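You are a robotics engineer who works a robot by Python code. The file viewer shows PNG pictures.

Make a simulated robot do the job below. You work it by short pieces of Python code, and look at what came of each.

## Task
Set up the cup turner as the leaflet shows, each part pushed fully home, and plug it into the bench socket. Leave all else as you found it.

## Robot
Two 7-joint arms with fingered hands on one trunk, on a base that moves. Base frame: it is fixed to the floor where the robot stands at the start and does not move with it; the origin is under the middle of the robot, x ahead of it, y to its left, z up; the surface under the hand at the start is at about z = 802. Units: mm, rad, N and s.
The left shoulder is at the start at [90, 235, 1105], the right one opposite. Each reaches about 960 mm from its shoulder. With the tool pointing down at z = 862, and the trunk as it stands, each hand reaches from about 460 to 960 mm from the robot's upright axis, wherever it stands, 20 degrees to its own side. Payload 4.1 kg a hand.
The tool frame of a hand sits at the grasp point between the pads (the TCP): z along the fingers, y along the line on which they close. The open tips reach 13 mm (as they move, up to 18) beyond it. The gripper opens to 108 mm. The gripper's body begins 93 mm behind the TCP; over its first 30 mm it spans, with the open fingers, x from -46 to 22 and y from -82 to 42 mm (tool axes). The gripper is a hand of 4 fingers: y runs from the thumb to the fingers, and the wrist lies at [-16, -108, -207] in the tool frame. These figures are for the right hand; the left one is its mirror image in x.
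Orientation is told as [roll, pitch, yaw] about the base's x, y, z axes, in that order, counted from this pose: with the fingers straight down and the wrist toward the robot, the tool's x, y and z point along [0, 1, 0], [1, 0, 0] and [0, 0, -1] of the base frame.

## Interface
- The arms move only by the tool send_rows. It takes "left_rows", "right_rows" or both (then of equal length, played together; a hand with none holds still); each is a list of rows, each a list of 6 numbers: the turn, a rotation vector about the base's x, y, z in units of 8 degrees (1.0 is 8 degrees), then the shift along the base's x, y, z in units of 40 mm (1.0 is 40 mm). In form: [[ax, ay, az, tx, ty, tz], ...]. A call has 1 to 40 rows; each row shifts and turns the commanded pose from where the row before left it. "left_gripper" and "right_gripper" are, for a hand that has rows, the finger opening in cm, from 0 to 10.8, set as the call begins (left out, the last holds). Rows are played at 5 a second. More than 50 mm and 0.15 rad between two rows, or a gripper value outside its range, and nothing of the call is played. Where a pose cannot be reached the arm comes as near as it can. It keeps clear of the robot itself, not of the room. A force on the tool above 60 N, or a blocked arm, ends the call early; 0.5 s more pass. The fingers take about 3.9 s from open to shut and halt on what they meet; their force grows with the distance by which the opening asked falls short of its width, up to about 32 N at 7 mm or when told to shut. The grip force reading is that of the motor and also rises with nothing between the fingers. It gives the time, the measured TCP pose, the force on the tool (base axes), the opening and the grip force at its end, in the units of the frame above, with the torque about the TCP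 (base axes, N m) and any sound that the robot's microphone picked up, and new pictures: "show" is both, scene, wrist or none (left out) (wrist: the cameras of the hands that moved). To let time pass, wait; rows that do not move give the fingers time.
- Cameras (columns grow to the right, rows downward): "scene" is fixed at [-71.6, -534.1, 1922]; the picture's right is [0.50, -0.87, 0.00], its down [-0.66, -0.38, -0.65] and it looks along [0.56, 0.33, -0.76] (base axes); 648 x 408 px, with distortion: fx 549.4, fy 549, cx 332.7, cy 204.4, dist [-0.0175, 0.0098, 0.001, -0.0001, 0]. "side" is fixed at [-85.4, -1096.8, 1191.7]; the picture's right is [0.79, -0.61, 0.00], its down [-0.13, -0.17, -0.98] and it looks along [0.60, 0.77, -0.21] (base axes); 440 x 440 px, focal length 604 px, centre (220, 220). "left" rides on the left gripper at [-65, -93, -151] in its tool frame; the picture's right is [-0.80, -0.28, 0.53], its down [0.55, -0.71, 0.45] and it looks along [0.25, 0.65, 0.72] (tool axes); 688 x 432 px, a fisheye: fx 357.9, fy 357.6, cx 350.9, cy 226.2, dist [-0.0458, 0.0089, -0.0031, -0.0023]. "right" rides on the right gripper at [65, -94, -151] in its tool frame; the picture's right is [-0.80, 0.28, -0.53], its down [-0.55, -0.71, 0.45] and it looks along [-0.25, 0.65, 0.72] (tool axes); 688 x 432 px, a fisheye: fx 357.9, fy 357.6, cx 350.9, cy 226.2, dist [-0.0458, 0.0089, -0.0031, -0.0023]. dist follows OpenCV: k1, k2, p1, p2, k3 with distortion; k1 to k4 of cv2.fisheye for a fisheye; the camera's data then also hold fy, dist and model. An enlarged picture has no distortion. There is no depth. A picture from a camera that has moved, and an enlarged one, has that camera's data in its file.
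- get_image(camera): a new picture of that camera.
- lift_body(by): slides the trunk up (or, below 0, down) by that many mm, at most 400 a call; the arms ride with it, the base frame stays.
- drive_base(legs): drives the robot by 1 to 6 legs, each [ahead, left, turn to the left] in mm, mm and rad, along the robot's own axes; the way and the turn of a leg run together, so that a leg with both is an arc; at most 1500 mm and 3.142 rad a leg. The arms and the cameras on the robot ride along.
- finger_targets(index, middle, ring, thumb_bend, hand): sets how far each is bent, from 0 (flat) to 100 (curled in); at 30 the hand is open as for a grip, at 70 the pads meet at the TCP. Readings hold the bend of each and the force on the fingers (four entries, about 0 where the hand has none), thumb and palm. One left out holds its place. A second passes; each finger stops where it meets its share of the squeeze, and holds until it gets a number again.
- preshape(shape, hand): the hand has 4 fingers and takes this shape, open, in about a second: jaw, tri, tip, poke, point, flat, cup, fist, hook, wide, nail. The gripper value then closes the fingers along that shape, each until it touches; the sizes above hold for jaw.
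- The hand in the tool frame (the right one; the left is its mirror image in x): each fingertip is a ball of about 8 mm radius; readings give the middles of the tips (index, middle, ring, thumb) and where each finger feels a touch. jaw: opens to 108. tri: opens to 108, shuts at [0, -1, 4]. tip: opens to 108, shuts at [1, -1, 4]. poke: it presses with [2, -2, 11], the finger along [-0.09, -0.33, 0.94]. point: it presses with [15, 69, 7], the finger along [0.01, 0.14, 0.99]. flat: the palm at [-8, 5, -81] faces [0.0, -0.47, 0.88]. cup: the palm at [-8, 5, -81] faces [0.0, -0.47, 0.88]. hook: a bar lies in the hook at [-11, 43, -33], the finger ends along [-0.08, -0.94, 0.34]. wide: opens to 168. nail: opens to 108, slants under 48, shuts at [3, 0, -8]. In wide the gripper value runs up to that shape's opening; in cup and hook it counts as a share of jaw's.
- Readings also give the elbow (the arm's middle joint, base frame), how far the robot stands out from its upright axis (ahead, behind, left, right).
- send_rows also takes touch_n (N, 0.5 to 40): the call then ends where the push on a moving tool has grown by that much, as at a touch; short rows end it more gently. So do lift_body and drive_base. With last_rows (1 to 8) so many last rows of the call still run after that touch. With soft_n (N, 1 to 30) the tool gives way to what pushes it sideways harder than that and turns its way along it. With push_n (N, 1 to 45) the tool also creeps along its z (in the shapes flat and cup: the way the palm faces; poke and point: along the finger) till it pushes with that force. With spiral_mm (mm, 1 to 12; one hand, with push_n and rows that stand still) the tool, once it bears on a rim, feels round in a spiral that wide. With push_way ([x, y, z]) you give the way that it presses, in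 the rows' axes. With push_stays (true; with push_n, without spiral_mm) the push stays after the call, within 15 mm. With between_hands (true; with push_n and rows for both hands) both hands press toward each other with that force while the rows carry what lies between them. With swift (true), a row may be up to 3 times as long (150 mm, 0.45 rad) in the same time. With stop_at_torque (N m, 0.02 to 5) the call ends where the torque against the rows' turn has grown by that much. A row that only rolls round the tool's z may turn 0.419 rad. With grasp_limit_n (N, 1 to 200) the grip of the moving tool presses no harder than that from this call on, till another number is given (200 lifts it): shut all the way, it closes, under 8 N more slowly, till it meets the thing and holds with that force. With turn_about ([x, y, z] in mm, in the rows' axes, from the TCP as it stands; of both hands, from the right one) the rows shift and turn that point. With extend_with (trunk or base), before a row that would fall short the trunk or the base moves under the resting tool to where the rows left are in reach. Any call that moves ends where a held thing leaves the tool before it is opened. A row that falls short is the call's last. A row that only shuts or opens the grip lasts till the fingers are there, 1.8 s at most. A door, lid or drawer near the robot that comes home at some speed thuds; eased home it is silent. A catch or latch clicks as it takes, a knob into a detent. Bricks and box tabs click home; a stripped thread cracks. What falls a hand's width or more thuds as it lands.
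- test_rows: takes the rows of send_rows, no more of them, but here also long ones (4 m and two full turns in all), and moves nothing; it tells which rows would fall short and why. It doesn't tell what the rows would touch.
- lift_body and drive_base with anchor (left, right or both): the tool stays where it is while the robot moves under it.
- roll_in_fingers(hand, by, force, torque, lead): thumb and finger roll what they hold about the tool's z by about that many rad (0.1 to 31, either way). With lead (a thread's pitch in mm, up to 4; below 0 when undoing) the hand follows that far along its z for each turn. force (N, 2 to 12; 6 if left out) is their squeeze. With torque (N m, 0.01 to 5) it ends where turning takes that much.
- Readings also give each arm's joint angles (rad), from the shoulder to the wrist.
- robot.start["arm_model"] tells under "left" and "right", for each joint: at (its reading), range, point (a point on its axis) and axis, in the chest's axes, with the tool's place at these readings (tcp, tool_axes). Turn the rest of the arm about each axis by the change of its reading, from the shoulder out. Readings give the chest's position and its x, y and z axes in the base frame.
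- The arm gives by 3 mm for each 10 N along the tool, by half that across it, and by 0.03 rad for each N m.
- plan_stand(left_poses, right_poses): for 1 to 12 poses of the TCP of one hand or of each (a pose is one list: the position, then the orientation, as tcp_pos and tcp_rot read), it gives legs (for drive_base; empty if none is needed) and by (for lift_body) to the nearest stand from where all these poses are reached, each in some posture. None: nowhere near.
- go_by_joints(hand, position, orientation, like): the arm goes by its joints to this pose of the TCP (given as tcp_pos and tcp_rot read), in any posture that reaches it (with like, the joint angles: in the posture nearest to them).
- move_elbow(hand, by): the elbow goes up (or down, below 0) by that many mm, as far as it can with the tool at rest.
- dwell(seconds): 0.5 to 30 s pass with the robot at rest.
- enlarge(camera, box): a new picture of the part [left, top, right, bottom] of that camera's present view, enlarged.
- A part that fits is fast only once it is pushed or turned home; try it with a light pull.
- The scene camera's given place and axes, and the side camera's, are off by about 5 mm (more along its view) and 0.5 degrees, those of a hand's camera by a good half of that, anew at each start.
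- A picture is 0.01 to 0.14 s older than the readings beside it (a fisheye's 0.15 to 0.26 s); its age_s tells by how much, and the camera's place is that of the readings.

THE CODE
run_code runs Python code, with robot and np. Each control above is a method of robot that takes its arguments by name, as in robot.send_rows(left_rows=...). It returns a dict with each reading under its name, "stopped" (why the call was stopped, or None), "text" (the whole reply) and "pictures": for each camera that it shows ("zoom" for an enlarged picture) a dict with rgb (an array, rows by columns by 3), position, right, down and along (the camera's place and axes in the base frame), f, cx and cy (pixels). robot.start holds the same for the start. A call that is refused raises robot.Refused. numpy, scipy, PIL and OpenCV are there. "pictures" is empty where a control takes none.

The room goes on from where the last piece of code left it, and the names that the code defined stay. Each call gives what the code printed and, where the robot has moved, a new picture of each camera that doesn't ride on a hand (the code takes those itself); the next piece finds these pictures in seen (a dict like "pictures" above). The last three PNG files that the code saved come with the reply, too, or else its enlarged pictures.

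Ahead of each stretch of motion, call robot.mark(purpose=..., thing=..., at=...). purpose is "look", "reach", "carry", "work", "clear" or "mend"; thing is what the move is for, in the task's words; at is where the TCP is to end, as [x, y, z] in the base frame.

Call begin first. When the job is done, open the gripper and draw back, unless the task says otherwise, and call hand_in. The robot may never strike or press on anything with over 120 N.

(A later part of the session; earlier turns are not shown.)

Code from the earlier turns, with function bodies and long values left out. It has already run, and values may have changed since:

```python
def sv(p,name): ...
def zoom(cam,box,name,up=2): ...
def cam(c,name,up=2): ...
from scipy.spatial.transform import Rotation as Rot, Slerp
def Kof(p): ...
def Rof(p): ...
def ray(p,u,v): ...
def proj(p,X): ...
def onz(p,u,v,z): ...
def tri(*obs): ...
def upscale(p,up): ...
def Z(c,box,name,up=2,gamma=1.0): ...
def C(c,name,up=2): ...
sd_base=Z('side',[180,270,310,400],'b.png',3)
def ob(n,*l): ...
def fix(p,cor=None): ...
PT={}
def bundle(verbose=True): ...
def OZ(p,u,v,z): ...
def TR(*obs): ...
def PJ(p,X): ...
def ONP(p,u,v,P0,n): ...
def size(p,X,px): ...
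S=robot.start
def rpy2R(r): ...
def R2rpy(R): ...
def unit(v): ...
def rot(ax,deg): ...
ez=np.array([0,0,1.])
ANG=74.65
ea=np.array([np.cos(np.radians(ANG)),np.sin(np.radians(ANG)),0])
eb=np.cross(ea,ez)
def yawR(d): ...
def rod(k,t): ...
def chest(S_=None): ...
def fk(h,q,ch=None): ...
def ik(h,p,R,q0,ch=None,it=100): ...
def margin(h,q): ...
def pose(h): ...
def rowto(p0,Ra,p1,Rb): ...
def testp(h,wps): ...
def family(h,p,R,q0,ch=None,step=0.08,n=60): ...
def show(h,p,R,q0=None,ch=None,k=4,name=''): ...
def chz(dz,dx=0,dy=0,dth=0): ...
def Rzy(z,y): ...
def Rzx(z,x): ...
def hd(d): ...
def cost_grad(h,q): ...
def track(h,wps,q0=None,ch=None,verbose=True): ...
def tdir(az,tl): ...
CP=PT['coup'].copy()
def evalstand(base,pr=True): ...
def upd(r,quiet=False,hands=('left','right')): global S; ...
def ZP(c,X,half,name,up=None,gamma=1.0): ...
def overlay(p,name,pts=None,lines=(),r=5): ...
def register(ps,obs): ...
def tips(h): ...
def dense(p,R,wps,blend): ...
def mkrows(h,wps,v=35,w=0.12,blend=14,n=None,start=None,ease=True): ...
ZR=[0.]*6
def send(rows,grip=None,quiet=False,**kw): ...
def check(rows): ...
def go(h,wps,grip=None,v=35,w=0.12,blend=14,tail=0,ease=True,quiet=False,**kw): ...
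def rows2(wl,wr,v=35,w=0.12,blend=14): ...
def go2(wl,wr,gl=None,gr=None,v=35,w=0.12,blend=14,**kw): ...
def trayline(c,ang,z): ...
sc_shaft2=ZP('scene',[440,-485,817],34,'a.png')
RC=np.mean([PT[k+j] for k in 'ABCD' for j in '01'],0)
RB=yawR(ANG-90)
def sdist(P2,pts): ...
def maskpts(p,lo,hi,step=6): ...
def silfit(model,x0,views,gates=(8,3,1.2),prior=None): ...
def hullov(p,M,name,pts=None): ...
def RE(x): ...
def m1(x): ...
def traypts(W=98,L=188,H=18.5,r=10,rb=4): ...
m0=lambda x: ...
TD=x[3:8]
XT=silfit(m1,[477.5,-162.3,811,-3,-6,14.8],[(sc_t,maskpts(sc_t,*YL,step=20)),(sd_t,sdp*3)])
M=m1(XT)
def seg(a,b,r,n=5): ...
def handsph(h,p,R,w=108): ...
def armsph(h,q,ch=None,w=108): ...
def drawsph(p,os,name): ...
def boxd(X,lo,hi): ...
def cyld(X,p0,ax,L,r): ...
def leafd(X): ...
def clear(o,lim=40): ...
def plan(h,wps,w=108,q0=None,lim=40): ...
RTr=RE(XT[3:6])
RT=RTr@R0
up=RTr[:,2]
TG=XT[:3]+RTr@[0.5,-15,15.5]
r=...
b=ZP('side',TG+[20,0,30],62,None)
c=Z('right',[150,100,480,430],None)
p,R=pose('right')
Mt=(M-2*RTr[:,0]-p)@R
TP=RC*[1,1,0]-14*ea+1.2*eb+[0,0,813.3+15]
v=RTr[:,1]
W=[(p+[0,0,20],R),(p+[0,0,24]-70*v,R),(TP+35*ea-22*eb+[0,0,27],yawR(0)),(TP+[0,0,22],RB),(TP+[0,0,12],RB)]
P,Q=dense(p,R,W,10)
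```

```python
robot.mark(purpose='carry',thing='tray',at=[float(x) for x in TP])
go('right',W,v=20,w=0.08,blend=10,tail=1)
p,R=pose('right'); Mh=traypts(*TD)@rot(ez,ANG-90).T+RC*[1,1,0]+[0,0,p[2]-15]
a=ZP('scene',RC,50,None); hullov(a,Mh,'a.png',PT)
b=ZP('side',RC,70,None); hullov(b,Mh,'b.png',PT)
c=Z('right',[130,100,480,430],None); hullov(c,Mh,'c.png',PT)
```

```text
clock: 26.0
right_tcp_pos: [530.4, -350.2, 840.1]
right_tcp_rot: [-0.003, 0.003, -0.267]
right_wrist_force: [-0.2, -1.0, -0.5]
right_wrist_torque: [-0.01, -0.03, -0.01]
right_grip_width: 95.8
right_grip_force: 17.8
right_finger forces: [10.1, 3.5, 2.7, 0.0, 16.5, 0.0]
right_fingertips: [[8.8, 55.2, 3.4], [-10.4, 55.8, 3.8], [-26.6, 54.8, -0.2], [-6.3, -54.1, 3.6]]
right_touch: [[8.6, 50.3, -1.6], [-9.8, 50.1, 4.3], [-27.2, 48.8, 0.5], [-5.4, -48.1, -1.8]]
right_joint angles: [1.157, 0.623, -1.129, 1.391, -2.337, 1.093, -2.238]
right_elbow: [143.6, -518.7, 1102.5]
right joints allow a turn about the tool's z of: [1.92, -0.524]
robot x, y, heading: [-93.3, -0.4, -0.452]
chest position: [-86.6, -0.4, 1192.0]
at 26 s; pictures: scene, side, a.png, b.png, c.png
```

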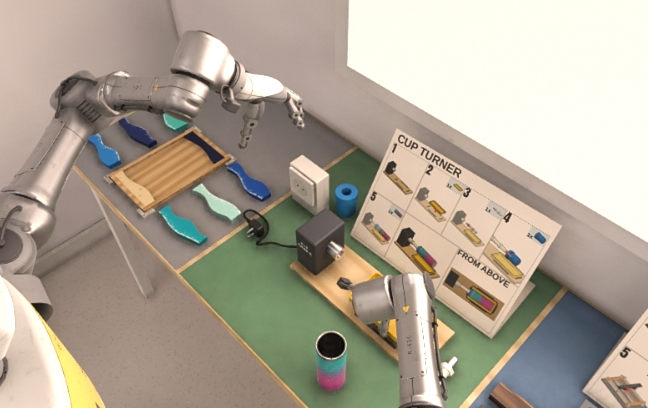

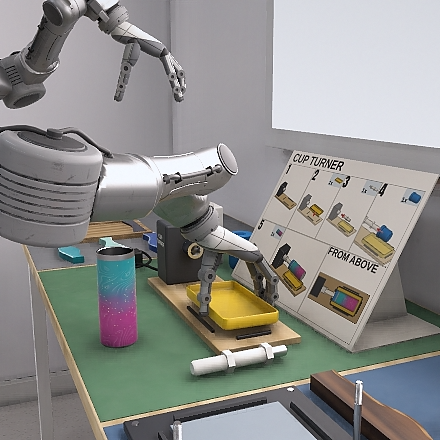

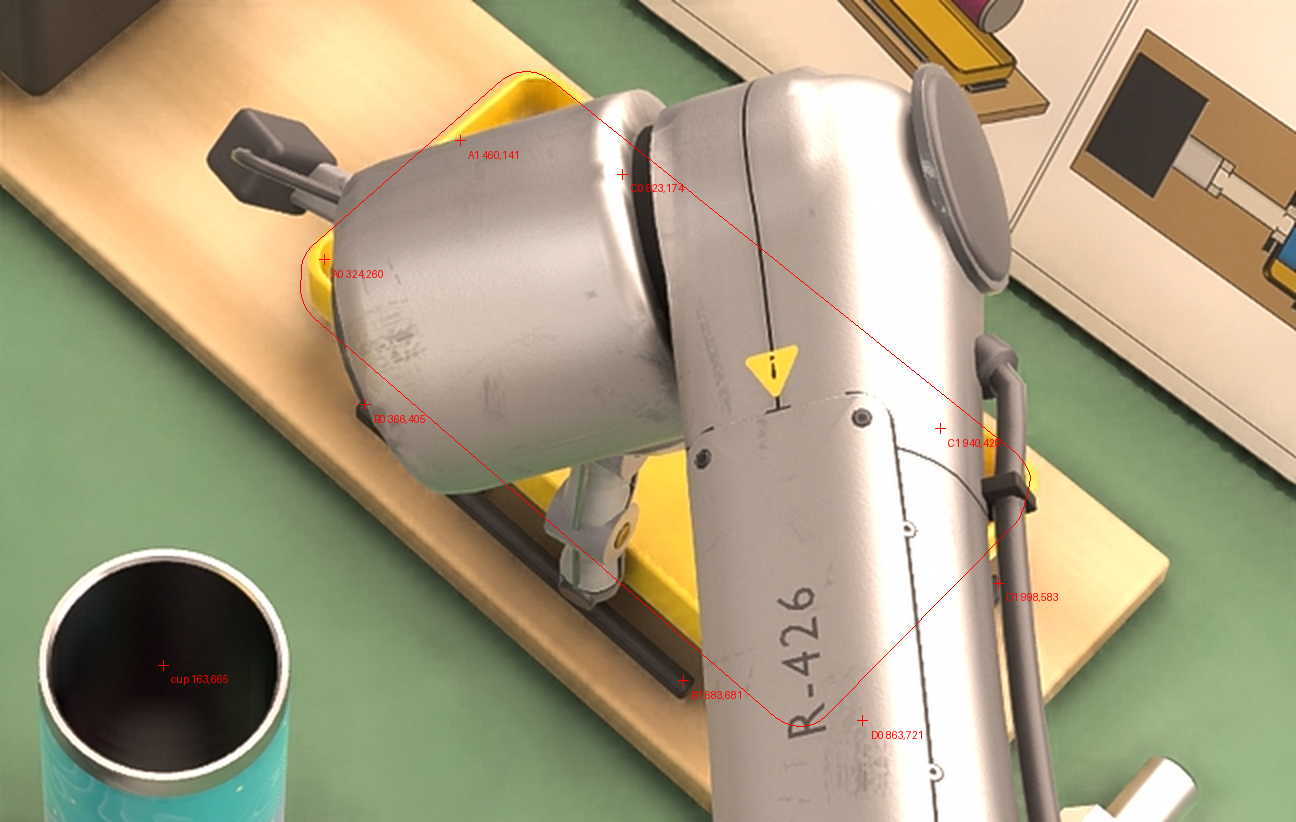

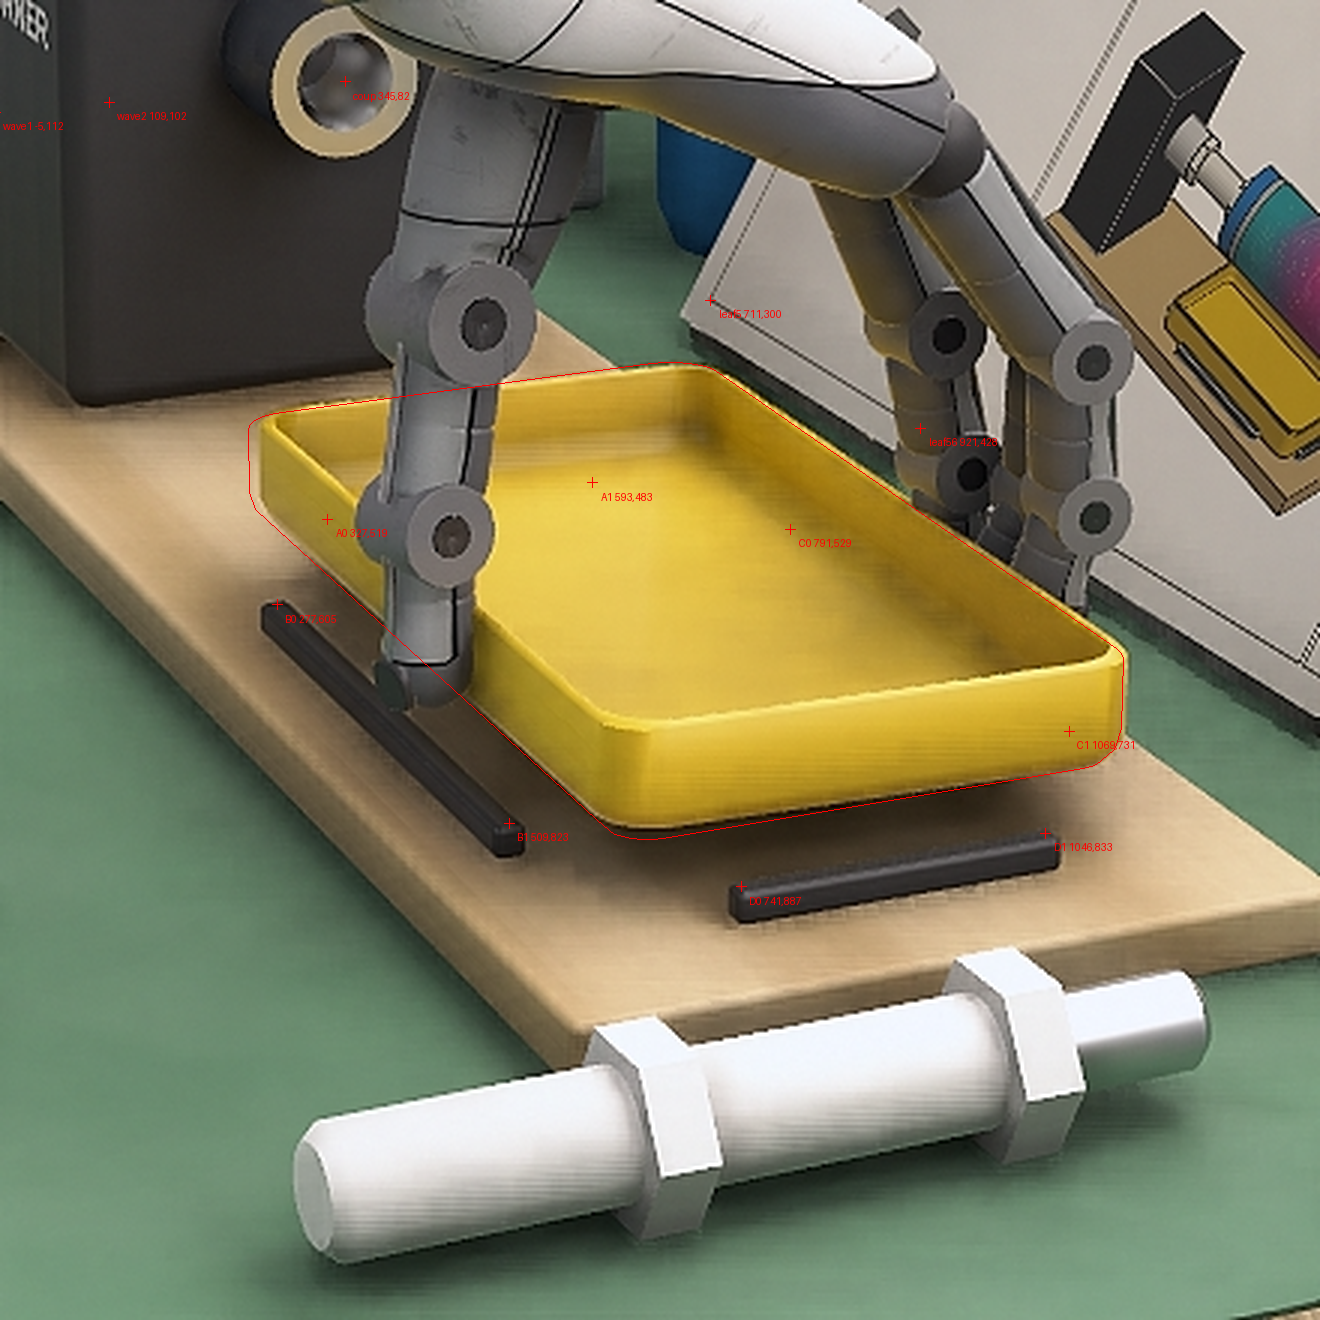

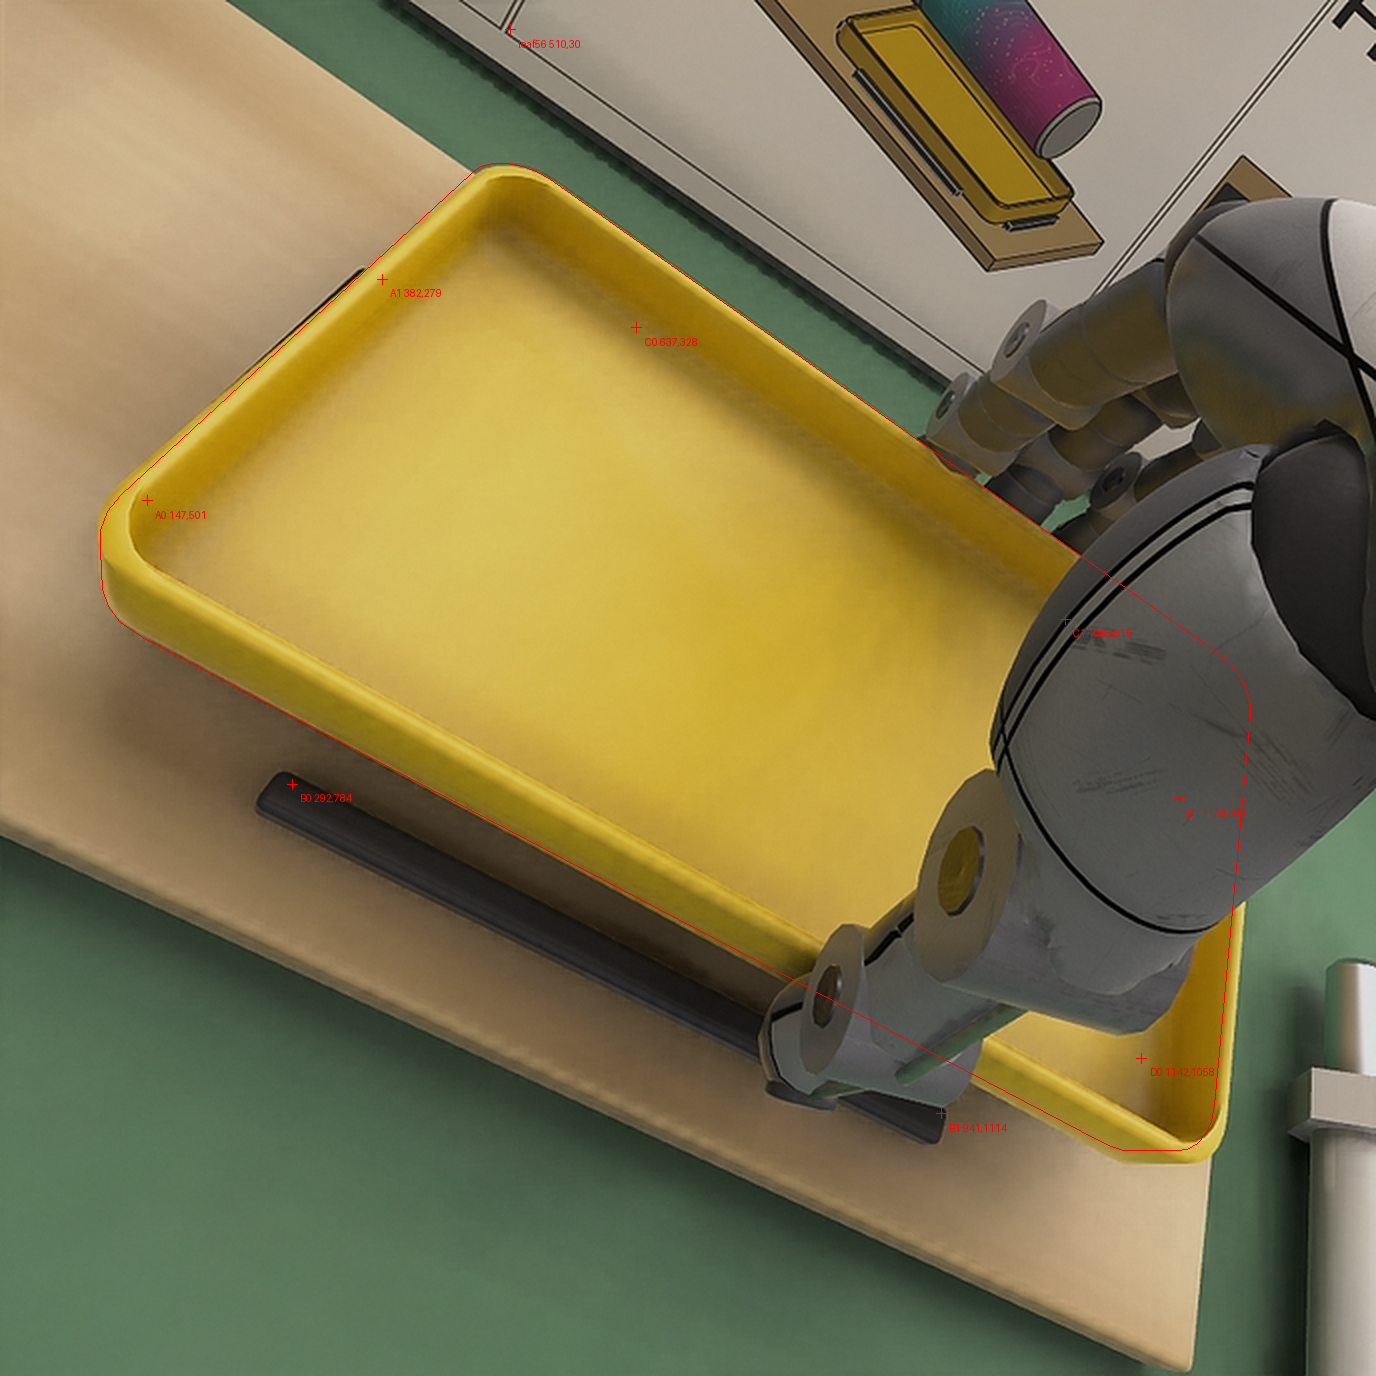

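```python
p,R=pose('right'); d=1.3*ea-0.7*eb
go('right',[(p+d-[0,0,4],R),(p+d-[0,0,14],R)],v=2.5,blend=0,ease=False,touch_n=3)
b=ZP('side',RC,70,'a.png')
send({'right':[ZR]*3},{'right':10.8})
Mh=traypts(*TD)@rot(ez,ANG-90).T+RC*[1,1,0]+[0,0,813.3]
b=ZP('side',RC,70,None); hullov(b,Mh,'b.png')
c=Z('right',[130,100,480,430],'c.png')
```

```text
clock: 27.7
right_tcp_pos: [532.5, -349.8, 830.4]
right_tcp_rot: [-0.003, 0.002, -0.267]
right_wrist_force: [0.3, 0.4, -1.2]
right_wrist_torque: [-0.03, -0.03, -0.02]
right_grip_width: 95.7
right_grip_force: 18.2
right_finger forces: [10.0, 3.8, 3.4, 0.0, 16.0, 0.0]
right_fingertips: [[8.8, 55.2, 3.4], [-9.9, 56.0, 3.4], [-26.6, 54.8, -0.2], [-6.3, -54.1, 3.6]]
right_touch: [[10.3, 50.4, -1.6], [-8.6, 52.0, 7.6], [-27.6, 48.9, 0.1], [-5.9, -48.4, -2.2]]
right_joint angles: [1.15, 0.614, -1.136, 1.382, -2.349, 1.08, -2.234]
right_elbow: [145.6, -514.7, 1097.6]
right joints allow a turn about the tool's z of: [1.92, -0.524]
robot x, y, heading: [-93.3, -0.4, -0.452]
chest position: [-86.4, -0.5, 1191.9]
stopped in row 6 (right hand): the force on the tool changed by as much as was asked; the commanded pose now lies on the row's line, as far along as the tool got
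STOPPED stopped in row 6 (right hand): the force on the tool changed by as much as was asked; the commanded pose now lies on the row's line, as far along as the tool got
clock: 29.2
right_tcp_pos: [531.1, -350.1, 832.4]
right_tcp_rot: [-0.003, 0.002, -0.267]
right_wrist_force: [0.6, -0.7, -0.4]
right_mean force: [0.19, 0.0, -0.29]
right_wrist_torque: [-0.01, 0.02, 0.01]
right_grip_width: 103.2
right_grip_force: 0.1
right_finger forces: [0.0, 0.0, 0.0, 0.0, 0.1, 0.0]
right_fingertips: [[7.3, 61.2, 4.4], [-9.7, 61.3, 4.3], [-27.3, 62.6, 0.2], [-8.2, -61.4, 1.9]]
right_joint angles: [1.152, 0.616, -1.136, 1.384, -2.347, 1.082, -2.232]
right_elbow: [143.3, -516.5, 1099.5]
right joints allow a turn about the tool's z of: [1.92, -0.524]
robot x, y, heading: [-93.3, -0.4, -0.452]
chest position: [-86.7, -0.3, 1192.0]
at 29 s; pictures: scene, side, a.png, b.png, c.png
```

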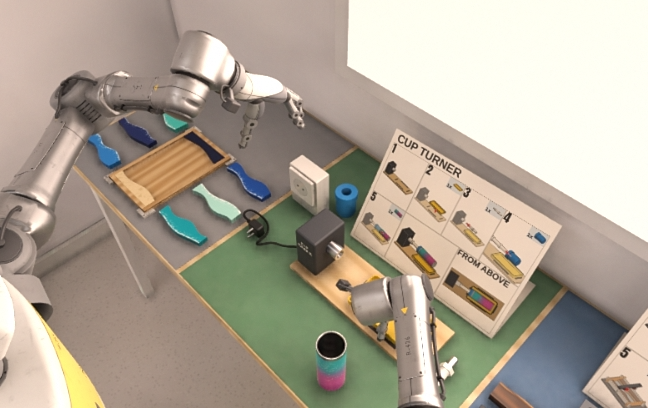

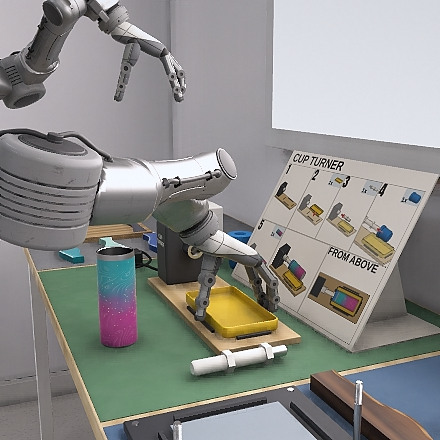

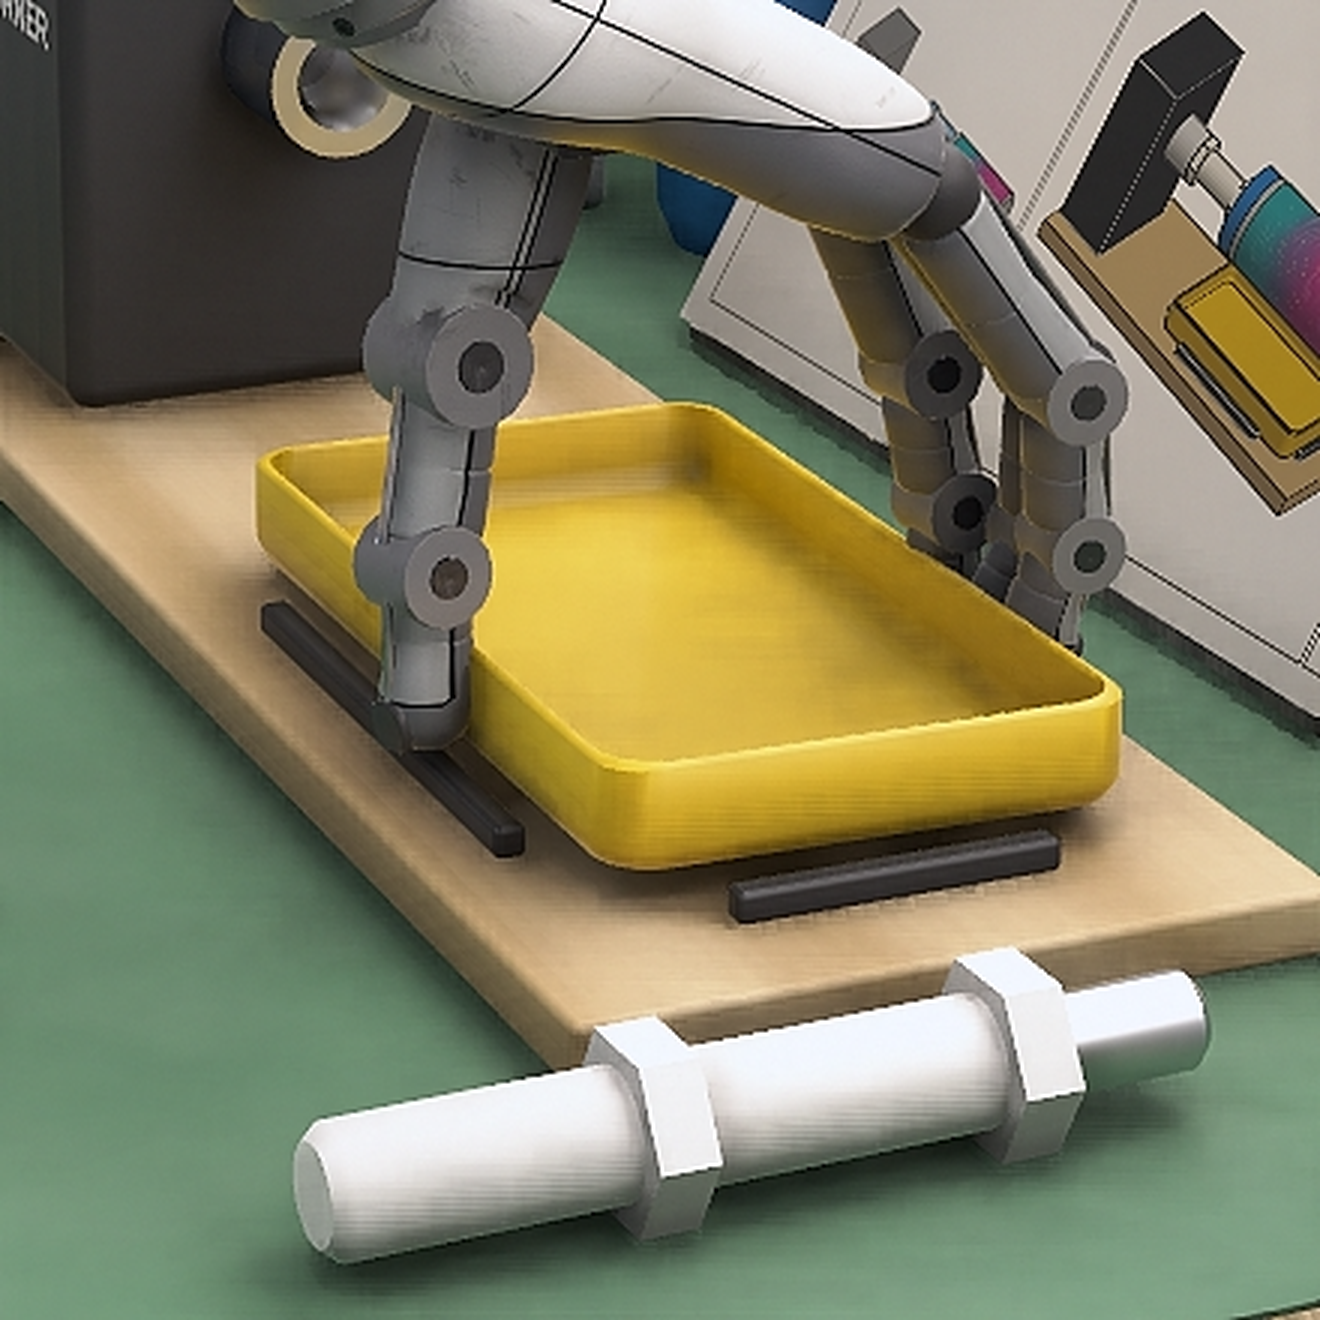

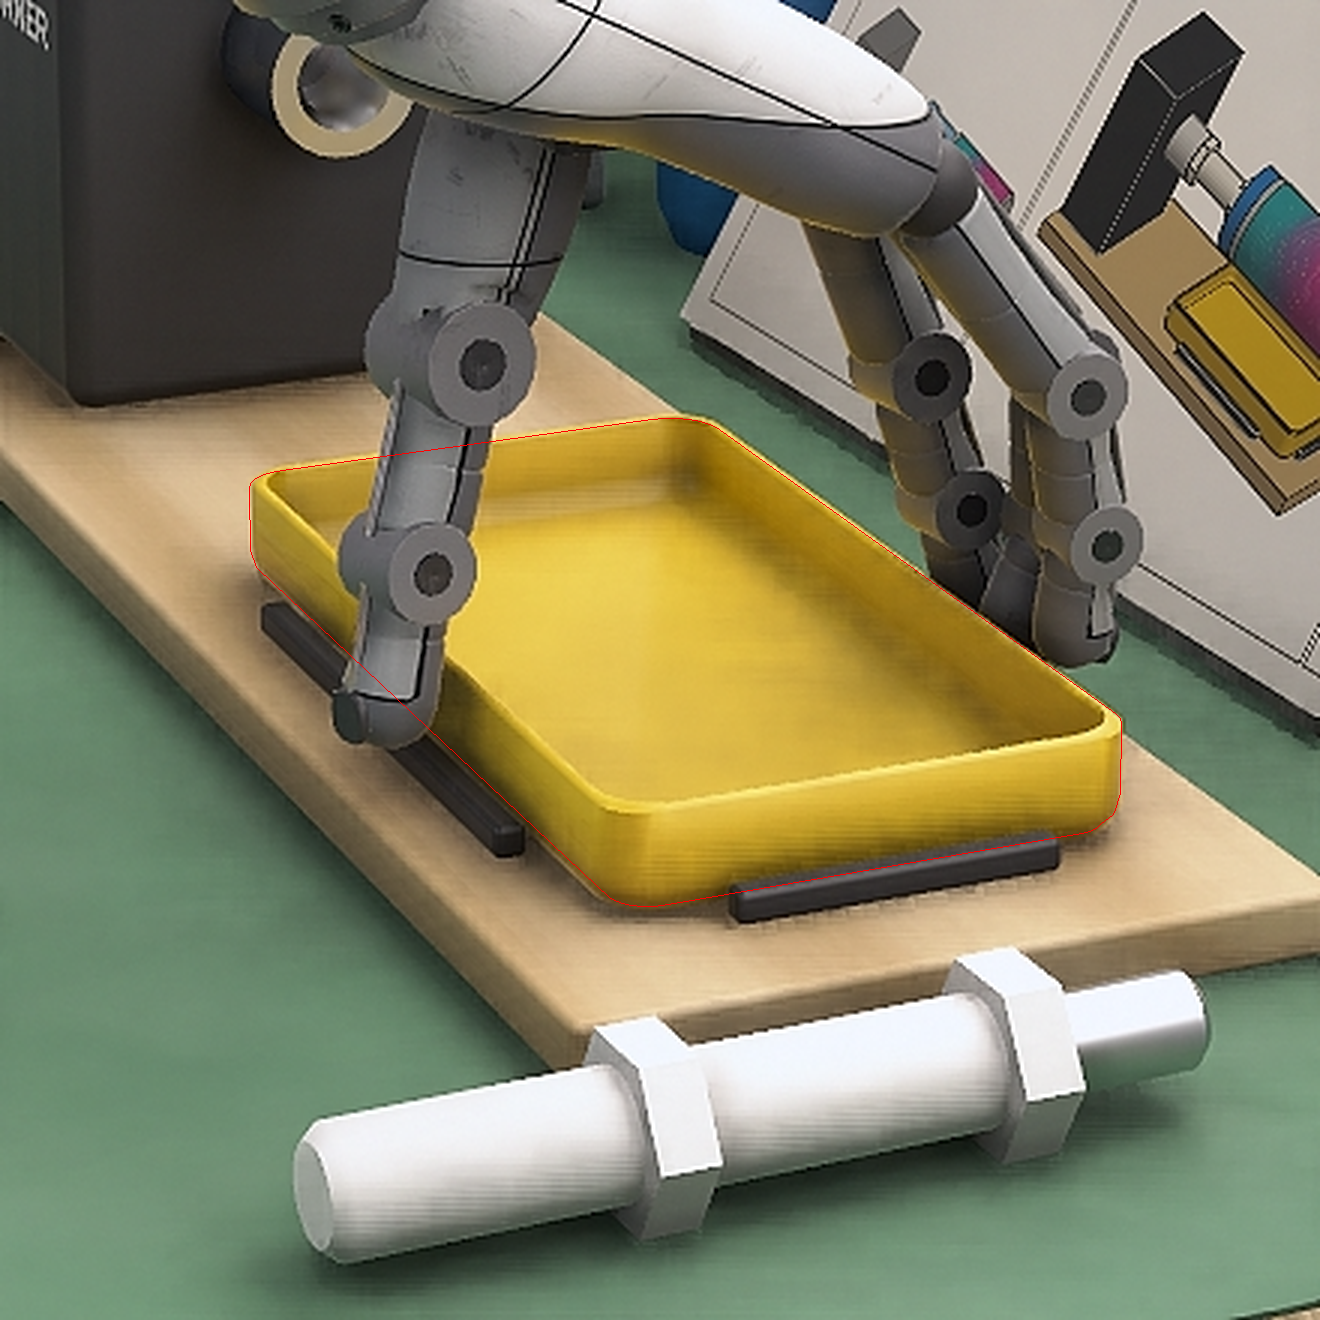

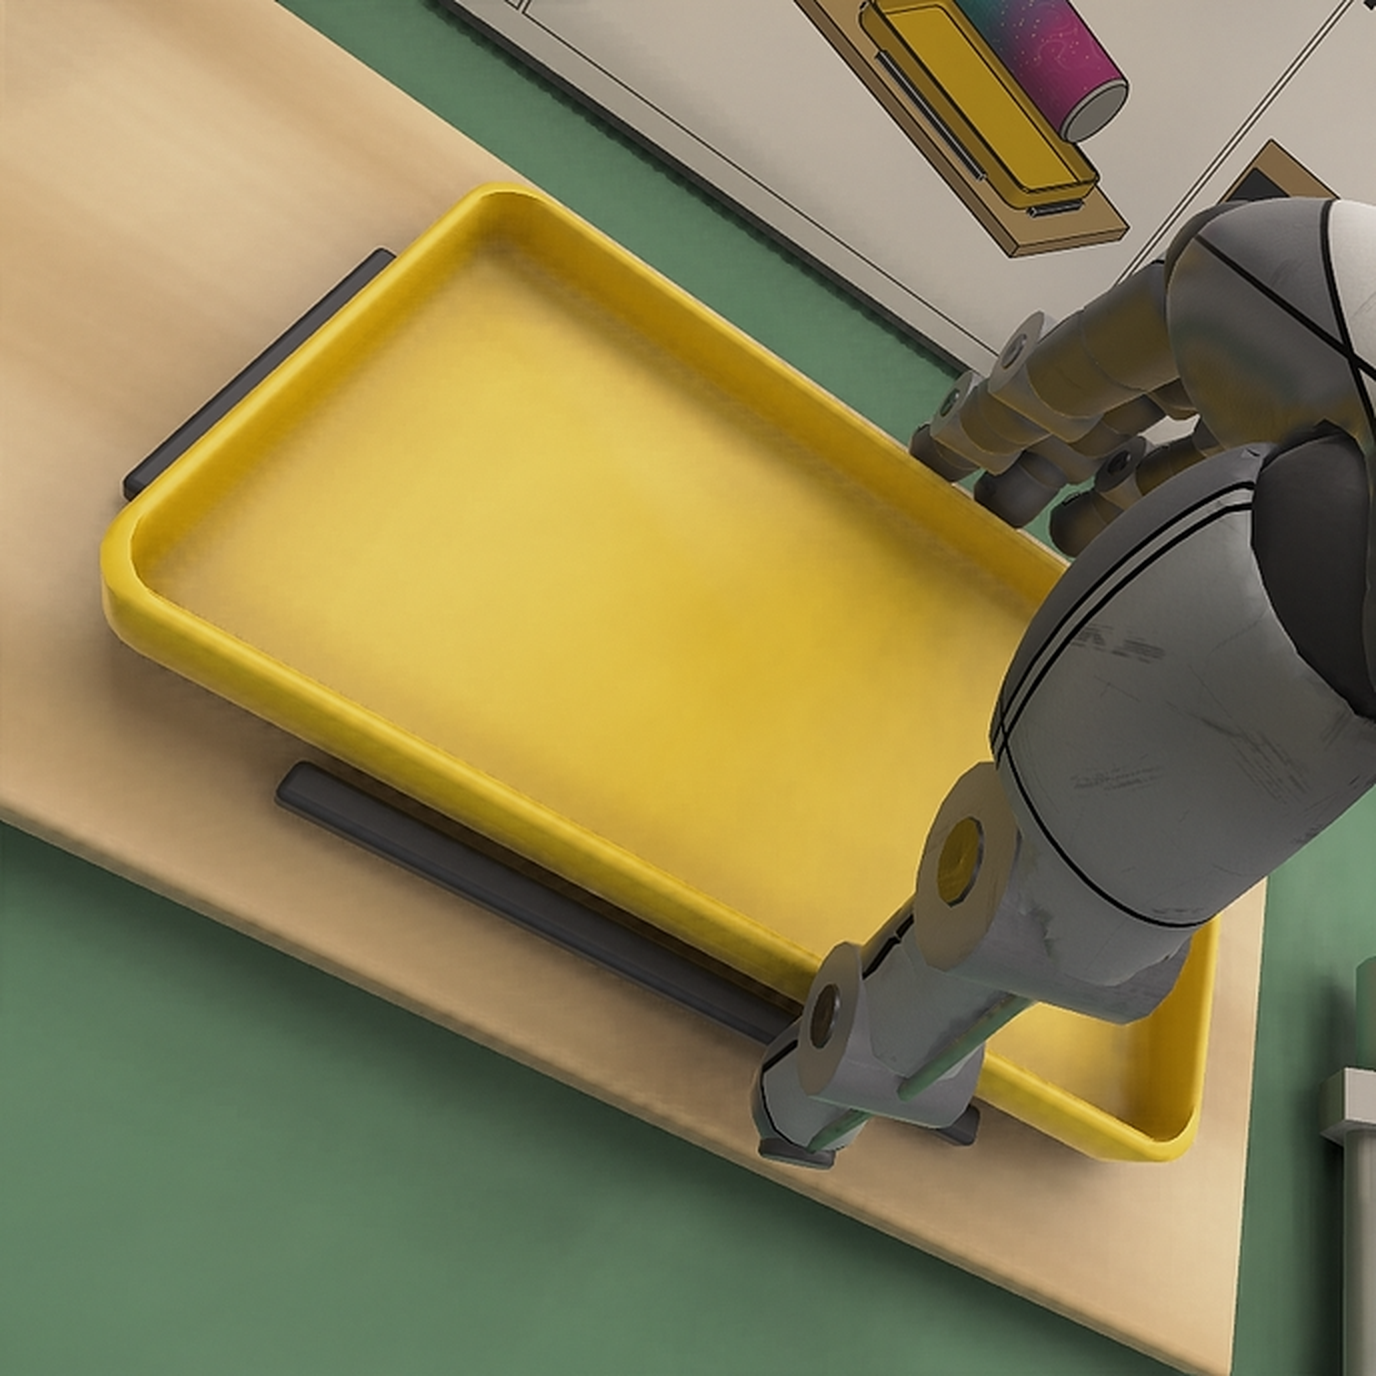

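```python
H2=[TR((sc_shaft2,*a),(sd_base,*b)) for a,b in [((776,221),(879,736)),((740,262),(817,745)),((851,280),(932,779)),((816,320),(869,788)),((875,346),(956,888)),((840,387),(895,898))]]
H1=[TR((sc_shaft2,*a),(sd_base,*b)) for a,b in [((559,468),(494,811)),((522,511),(429,822)),((636,531),(540,854)),((598,573),(473,865)),((662,596),(566,969)),((625,639),(498,981))]]
for h in H2+H1: print(h)
c2=np.mean([h[0] for h in H2[:4]],0);c1=np.mean([h[0] for h in H1[:4]],0); zc=np.mean([h[0][2] for h in H2[4:]+H1[4:]])
d=np.mean([a[0]-b[0] for a,b in zip(H2,H1)],0); SANG=np.degrees(np.arctan2(d[1],d[0])); su=hd(SANG); SC=(c1+c2)/2; SC[2]=zc
print(SC,SANG,np.linalg.norm(d),'hex thick',np.mean([(H[i][0]-H[i+1][0])@su for H in (H1,H2) for i in (0,2,4)]))
e=TR((sc_shaft2,370,783),(sd_base,124,1002)); print('white end',e,(e[0]-SC)@su)
def lathe(prof,n=32):
    t=np.linspace(0,2*np.pi,n,endpoint=False); return np.array([[s,r*np.cos(a),r*np.sin(a)] for s,r in prof for a in t])
def axR(u):
    u=unit(u); y=unit(np.cross(ez if abs(u[2])<0.9 else ea,u)); return np.c_[u,y,np.cross(u,y)]
x=silfit(lambda x:lathe([(30,x[1]),(x[0]-x[2],x[1]),(x[0],x[1]-x[2])])@axR(su).T+SC,[65,8,1.5],[(sc_shaft2,[(800,216),(830,181),(853,155),(870,150),(895,160),(915,180),(924,203),(910,229),(880,264)]),(sd_base,[(960,777),(1020,765),(1058,760),(1080,780),(1090,820),(1083,858),(1060,873),(980,886)])]); print('pin',x)
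x=silfit(lambda x:lathe([(-30,x[0]),(30,x[0])])@axR(su).T+SC+x[1]*ez+x[2]*ea,[10.5,0,0],[(sc_shaft2,[(580,448),(680,328),(680,521),(780,404)]),(sd_base,[(600,828),(760,798),(600,983),(780,944)])]); print('tube',x)
RS=yawR(SANG-90); SG=SC+3*su+[0,0,3]
plan('right',[(pose('right')[0]+[0,0,50],RB),(SG+[0,0,60],RS),(SG,RS),(SG+[0,0,60],RS),(CP-90*ea,RB),(CP-33*ea,RB)],w=40);
```

```text
(array([ 485.84, -485.58,  828.31]), [0.3, 0.3])
(array([ 475.64, -483.16,  828.78]), [0.1, 0.1])
(array([ 482.25, -500.94,  828.  ]), [0.5, 0.5])
(array([ 472.2 , -498.47,  828.52]), [0.4, 0.4])
(array([ 479.74, -508.82,  814.76]), [0.4, 0.4])
(array([ 469.78, -506.47,  815.15]), [0.1, 0.1])
(array([ 425.88, -470.56,  828.14]), [0.3, 0.3])
(array([ 415.82, -468.22,  828.41]), [0.1, 0.1])
(array([ 421.83, -486.16,  828.46]), [0.6, 0.6])
(array([ 411.89, -483.52,  828.68]), [0.5, 0.5])
(array([ 419.9 , -494.  ,  814.64]), [0.4, 0.4])
(array([ 409.78, -491.49,  814.94]), [0.4, 0.4])
[ 448.92 -484.58  814.87] -13.946668301679296 61.88201043565548 hex thick 10.349840538049728
white end (array([ 365.98, -464.2 ,  814.7 ]), [0.4, 0.4]) -85.40022868494505
fit [(9, 9, 0.22), (8, 8, 0.44)]
pin [63.38  7.71  1.  ]
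fit [(4, 4, 0.24), (4, 4, 0.11)]
tube [10.31 -0.1  -0.23]
right err 0.000 margin 0.20
   [ 531. -350.  882.] [ 1.21  0.65 -1.12  1.41 -2.28  1.13 -2.25] elb [ 148. -522. 1125.] | 
   [ 452. -485.  878.] [ 1.34  0.64 -1.31  1.18 -2.17  1.8  -1.  ] elb [ 168. -511. 1163.] | 
   [ 452. -485.  818.] [ 1.29  0.58 -1.38  1.1  -2.18  1.7  -0.97] elb [ 174. -499. 1137.] | table-fingers 2
   [ 452. -485.  878.] [ 1.38  0.64 -1.39  1.17 -2.1   1.76 -0.98] elb [ 172. -509. 1177.] | 
   [ 554. -266.  889.] [ 1.54  0.51 -1.55  1.33 -2.09  0.98 -1.95] elb [ 213. -458. 1216.] | 
   [ 570. -211.  889.] [ 1.56  0.39 -1.54  1.25 -2.09  1.02 -1.92] elb [ 237. -416. 1212.] | coup-fingers 17
at 29 s; pictures: none, as the robot has not moved
```

```python
p,R=pose('right')
robot.mark(purpose='clear',thing='tray',at=[float(x) for x in p+[0,0,50]])
go('right',[(p+[0,0,50],R)],v=25,quiet=True)
SG=SC+4*su-1.5*hd(SANG+90)+[0,0,6]
robot.mark(purpose='reach',thing='shaft',at=[float(x) for x in SG])
upd(robot.preshape(shape='tri',hand='right'),hands=('right',))
go('right',[(SG+[5,15,70],yawR(SANG-82)),(SG+[0,0,50],RS),(SG+[0,0,28],RS)],grip=3.5,v=28,w=0.12,blend=10,tail=1)
def shaftM(c,u):
    A=axR(u); return [lathe([(36,7.7),(62.4,7.7),(63.4,6.7)])@A.T+c,lathe([(-85.4,8),(-82.5,10.3),(26,10.3)])@A.T+c]
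b=ZP('side',SG+[0,0,25],65,None); hullov(b,shaftM(SC,su),'b.png',tips('right'))
c=Z('right',[220,160,480,430],None); hullov(c,shaftM(SC,su),'c.png',tips('right'))
a=ZP('scene',SG,40,None); hullov(a,shaftM(SC,su),'a.png',tips('right'))
```

```text
clock: 31.3
right_tcp_pos: [530.6, -347.3, 881.9]
right_tcp_rot: [-0.003, 0.002, -0.267]
right_wrist_force: [0.1, 0.4, 0.4]
right_wrist_torque: [0.0, -0.02, 0.01]
right_grip_width: 103.2
right_grip_force: 0.1
right_finger forces: [0.0, 0.1, 0.0, 0.1, 0.0, 0.0]
right_fingertips: [[8.8, 61.3, 4.1], [-9.7, 61.3, 4.3], [-27.7, -8.0, -56.8], [-8.2, -61.4, 1.9]]
right_joint angles: [1.213, 0.653, -1.115, 1.435, -2.283, 1.148, -2.238]
right_elbow: [147.5, -524.9, 1127.8]
robot x, y, heading: [-93.3, -0.4, -0.452]
chest position: [-86.7, -0.3, 1192.0]
clock: 34.9
right_tcp_pos: [452.4, -488.0, 849.6]
right_tcp_rot: [0.001, 0.0, -1.813]
right_wrist_force: [0.3, -0.1, 0.1]
right_wrist_torque: [0.02, -0.02, 0.03]
right_grip_width: 34.5
right_grip_force: 0.0
right_finger forces: [0.1, 0.0, 0.1, 0.0, 0.0, 0.0]
right_fingertips: [[9.5, 23.7, 3.7], [-9.9, 25.1, 4.5], [-27.5, -7.6, -60.0], [-2.0, -26.0, 2.4]]
right_joint angles: [1.286, 0.62, -1.283, 1.171, -2.227, 1.784, -0.997]
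right_elbow: [164.1, -510.2, 1144.1]
right joints allow a turn about the tool's z of: [1.222, -1.745]
robot x, y, heading: [-93.3, -0.4, -0.452]
chest position: [-85.9, -2.9, 1193.2]
at 35 s; pictures: scene, side, b.png, c.png, a.png
```

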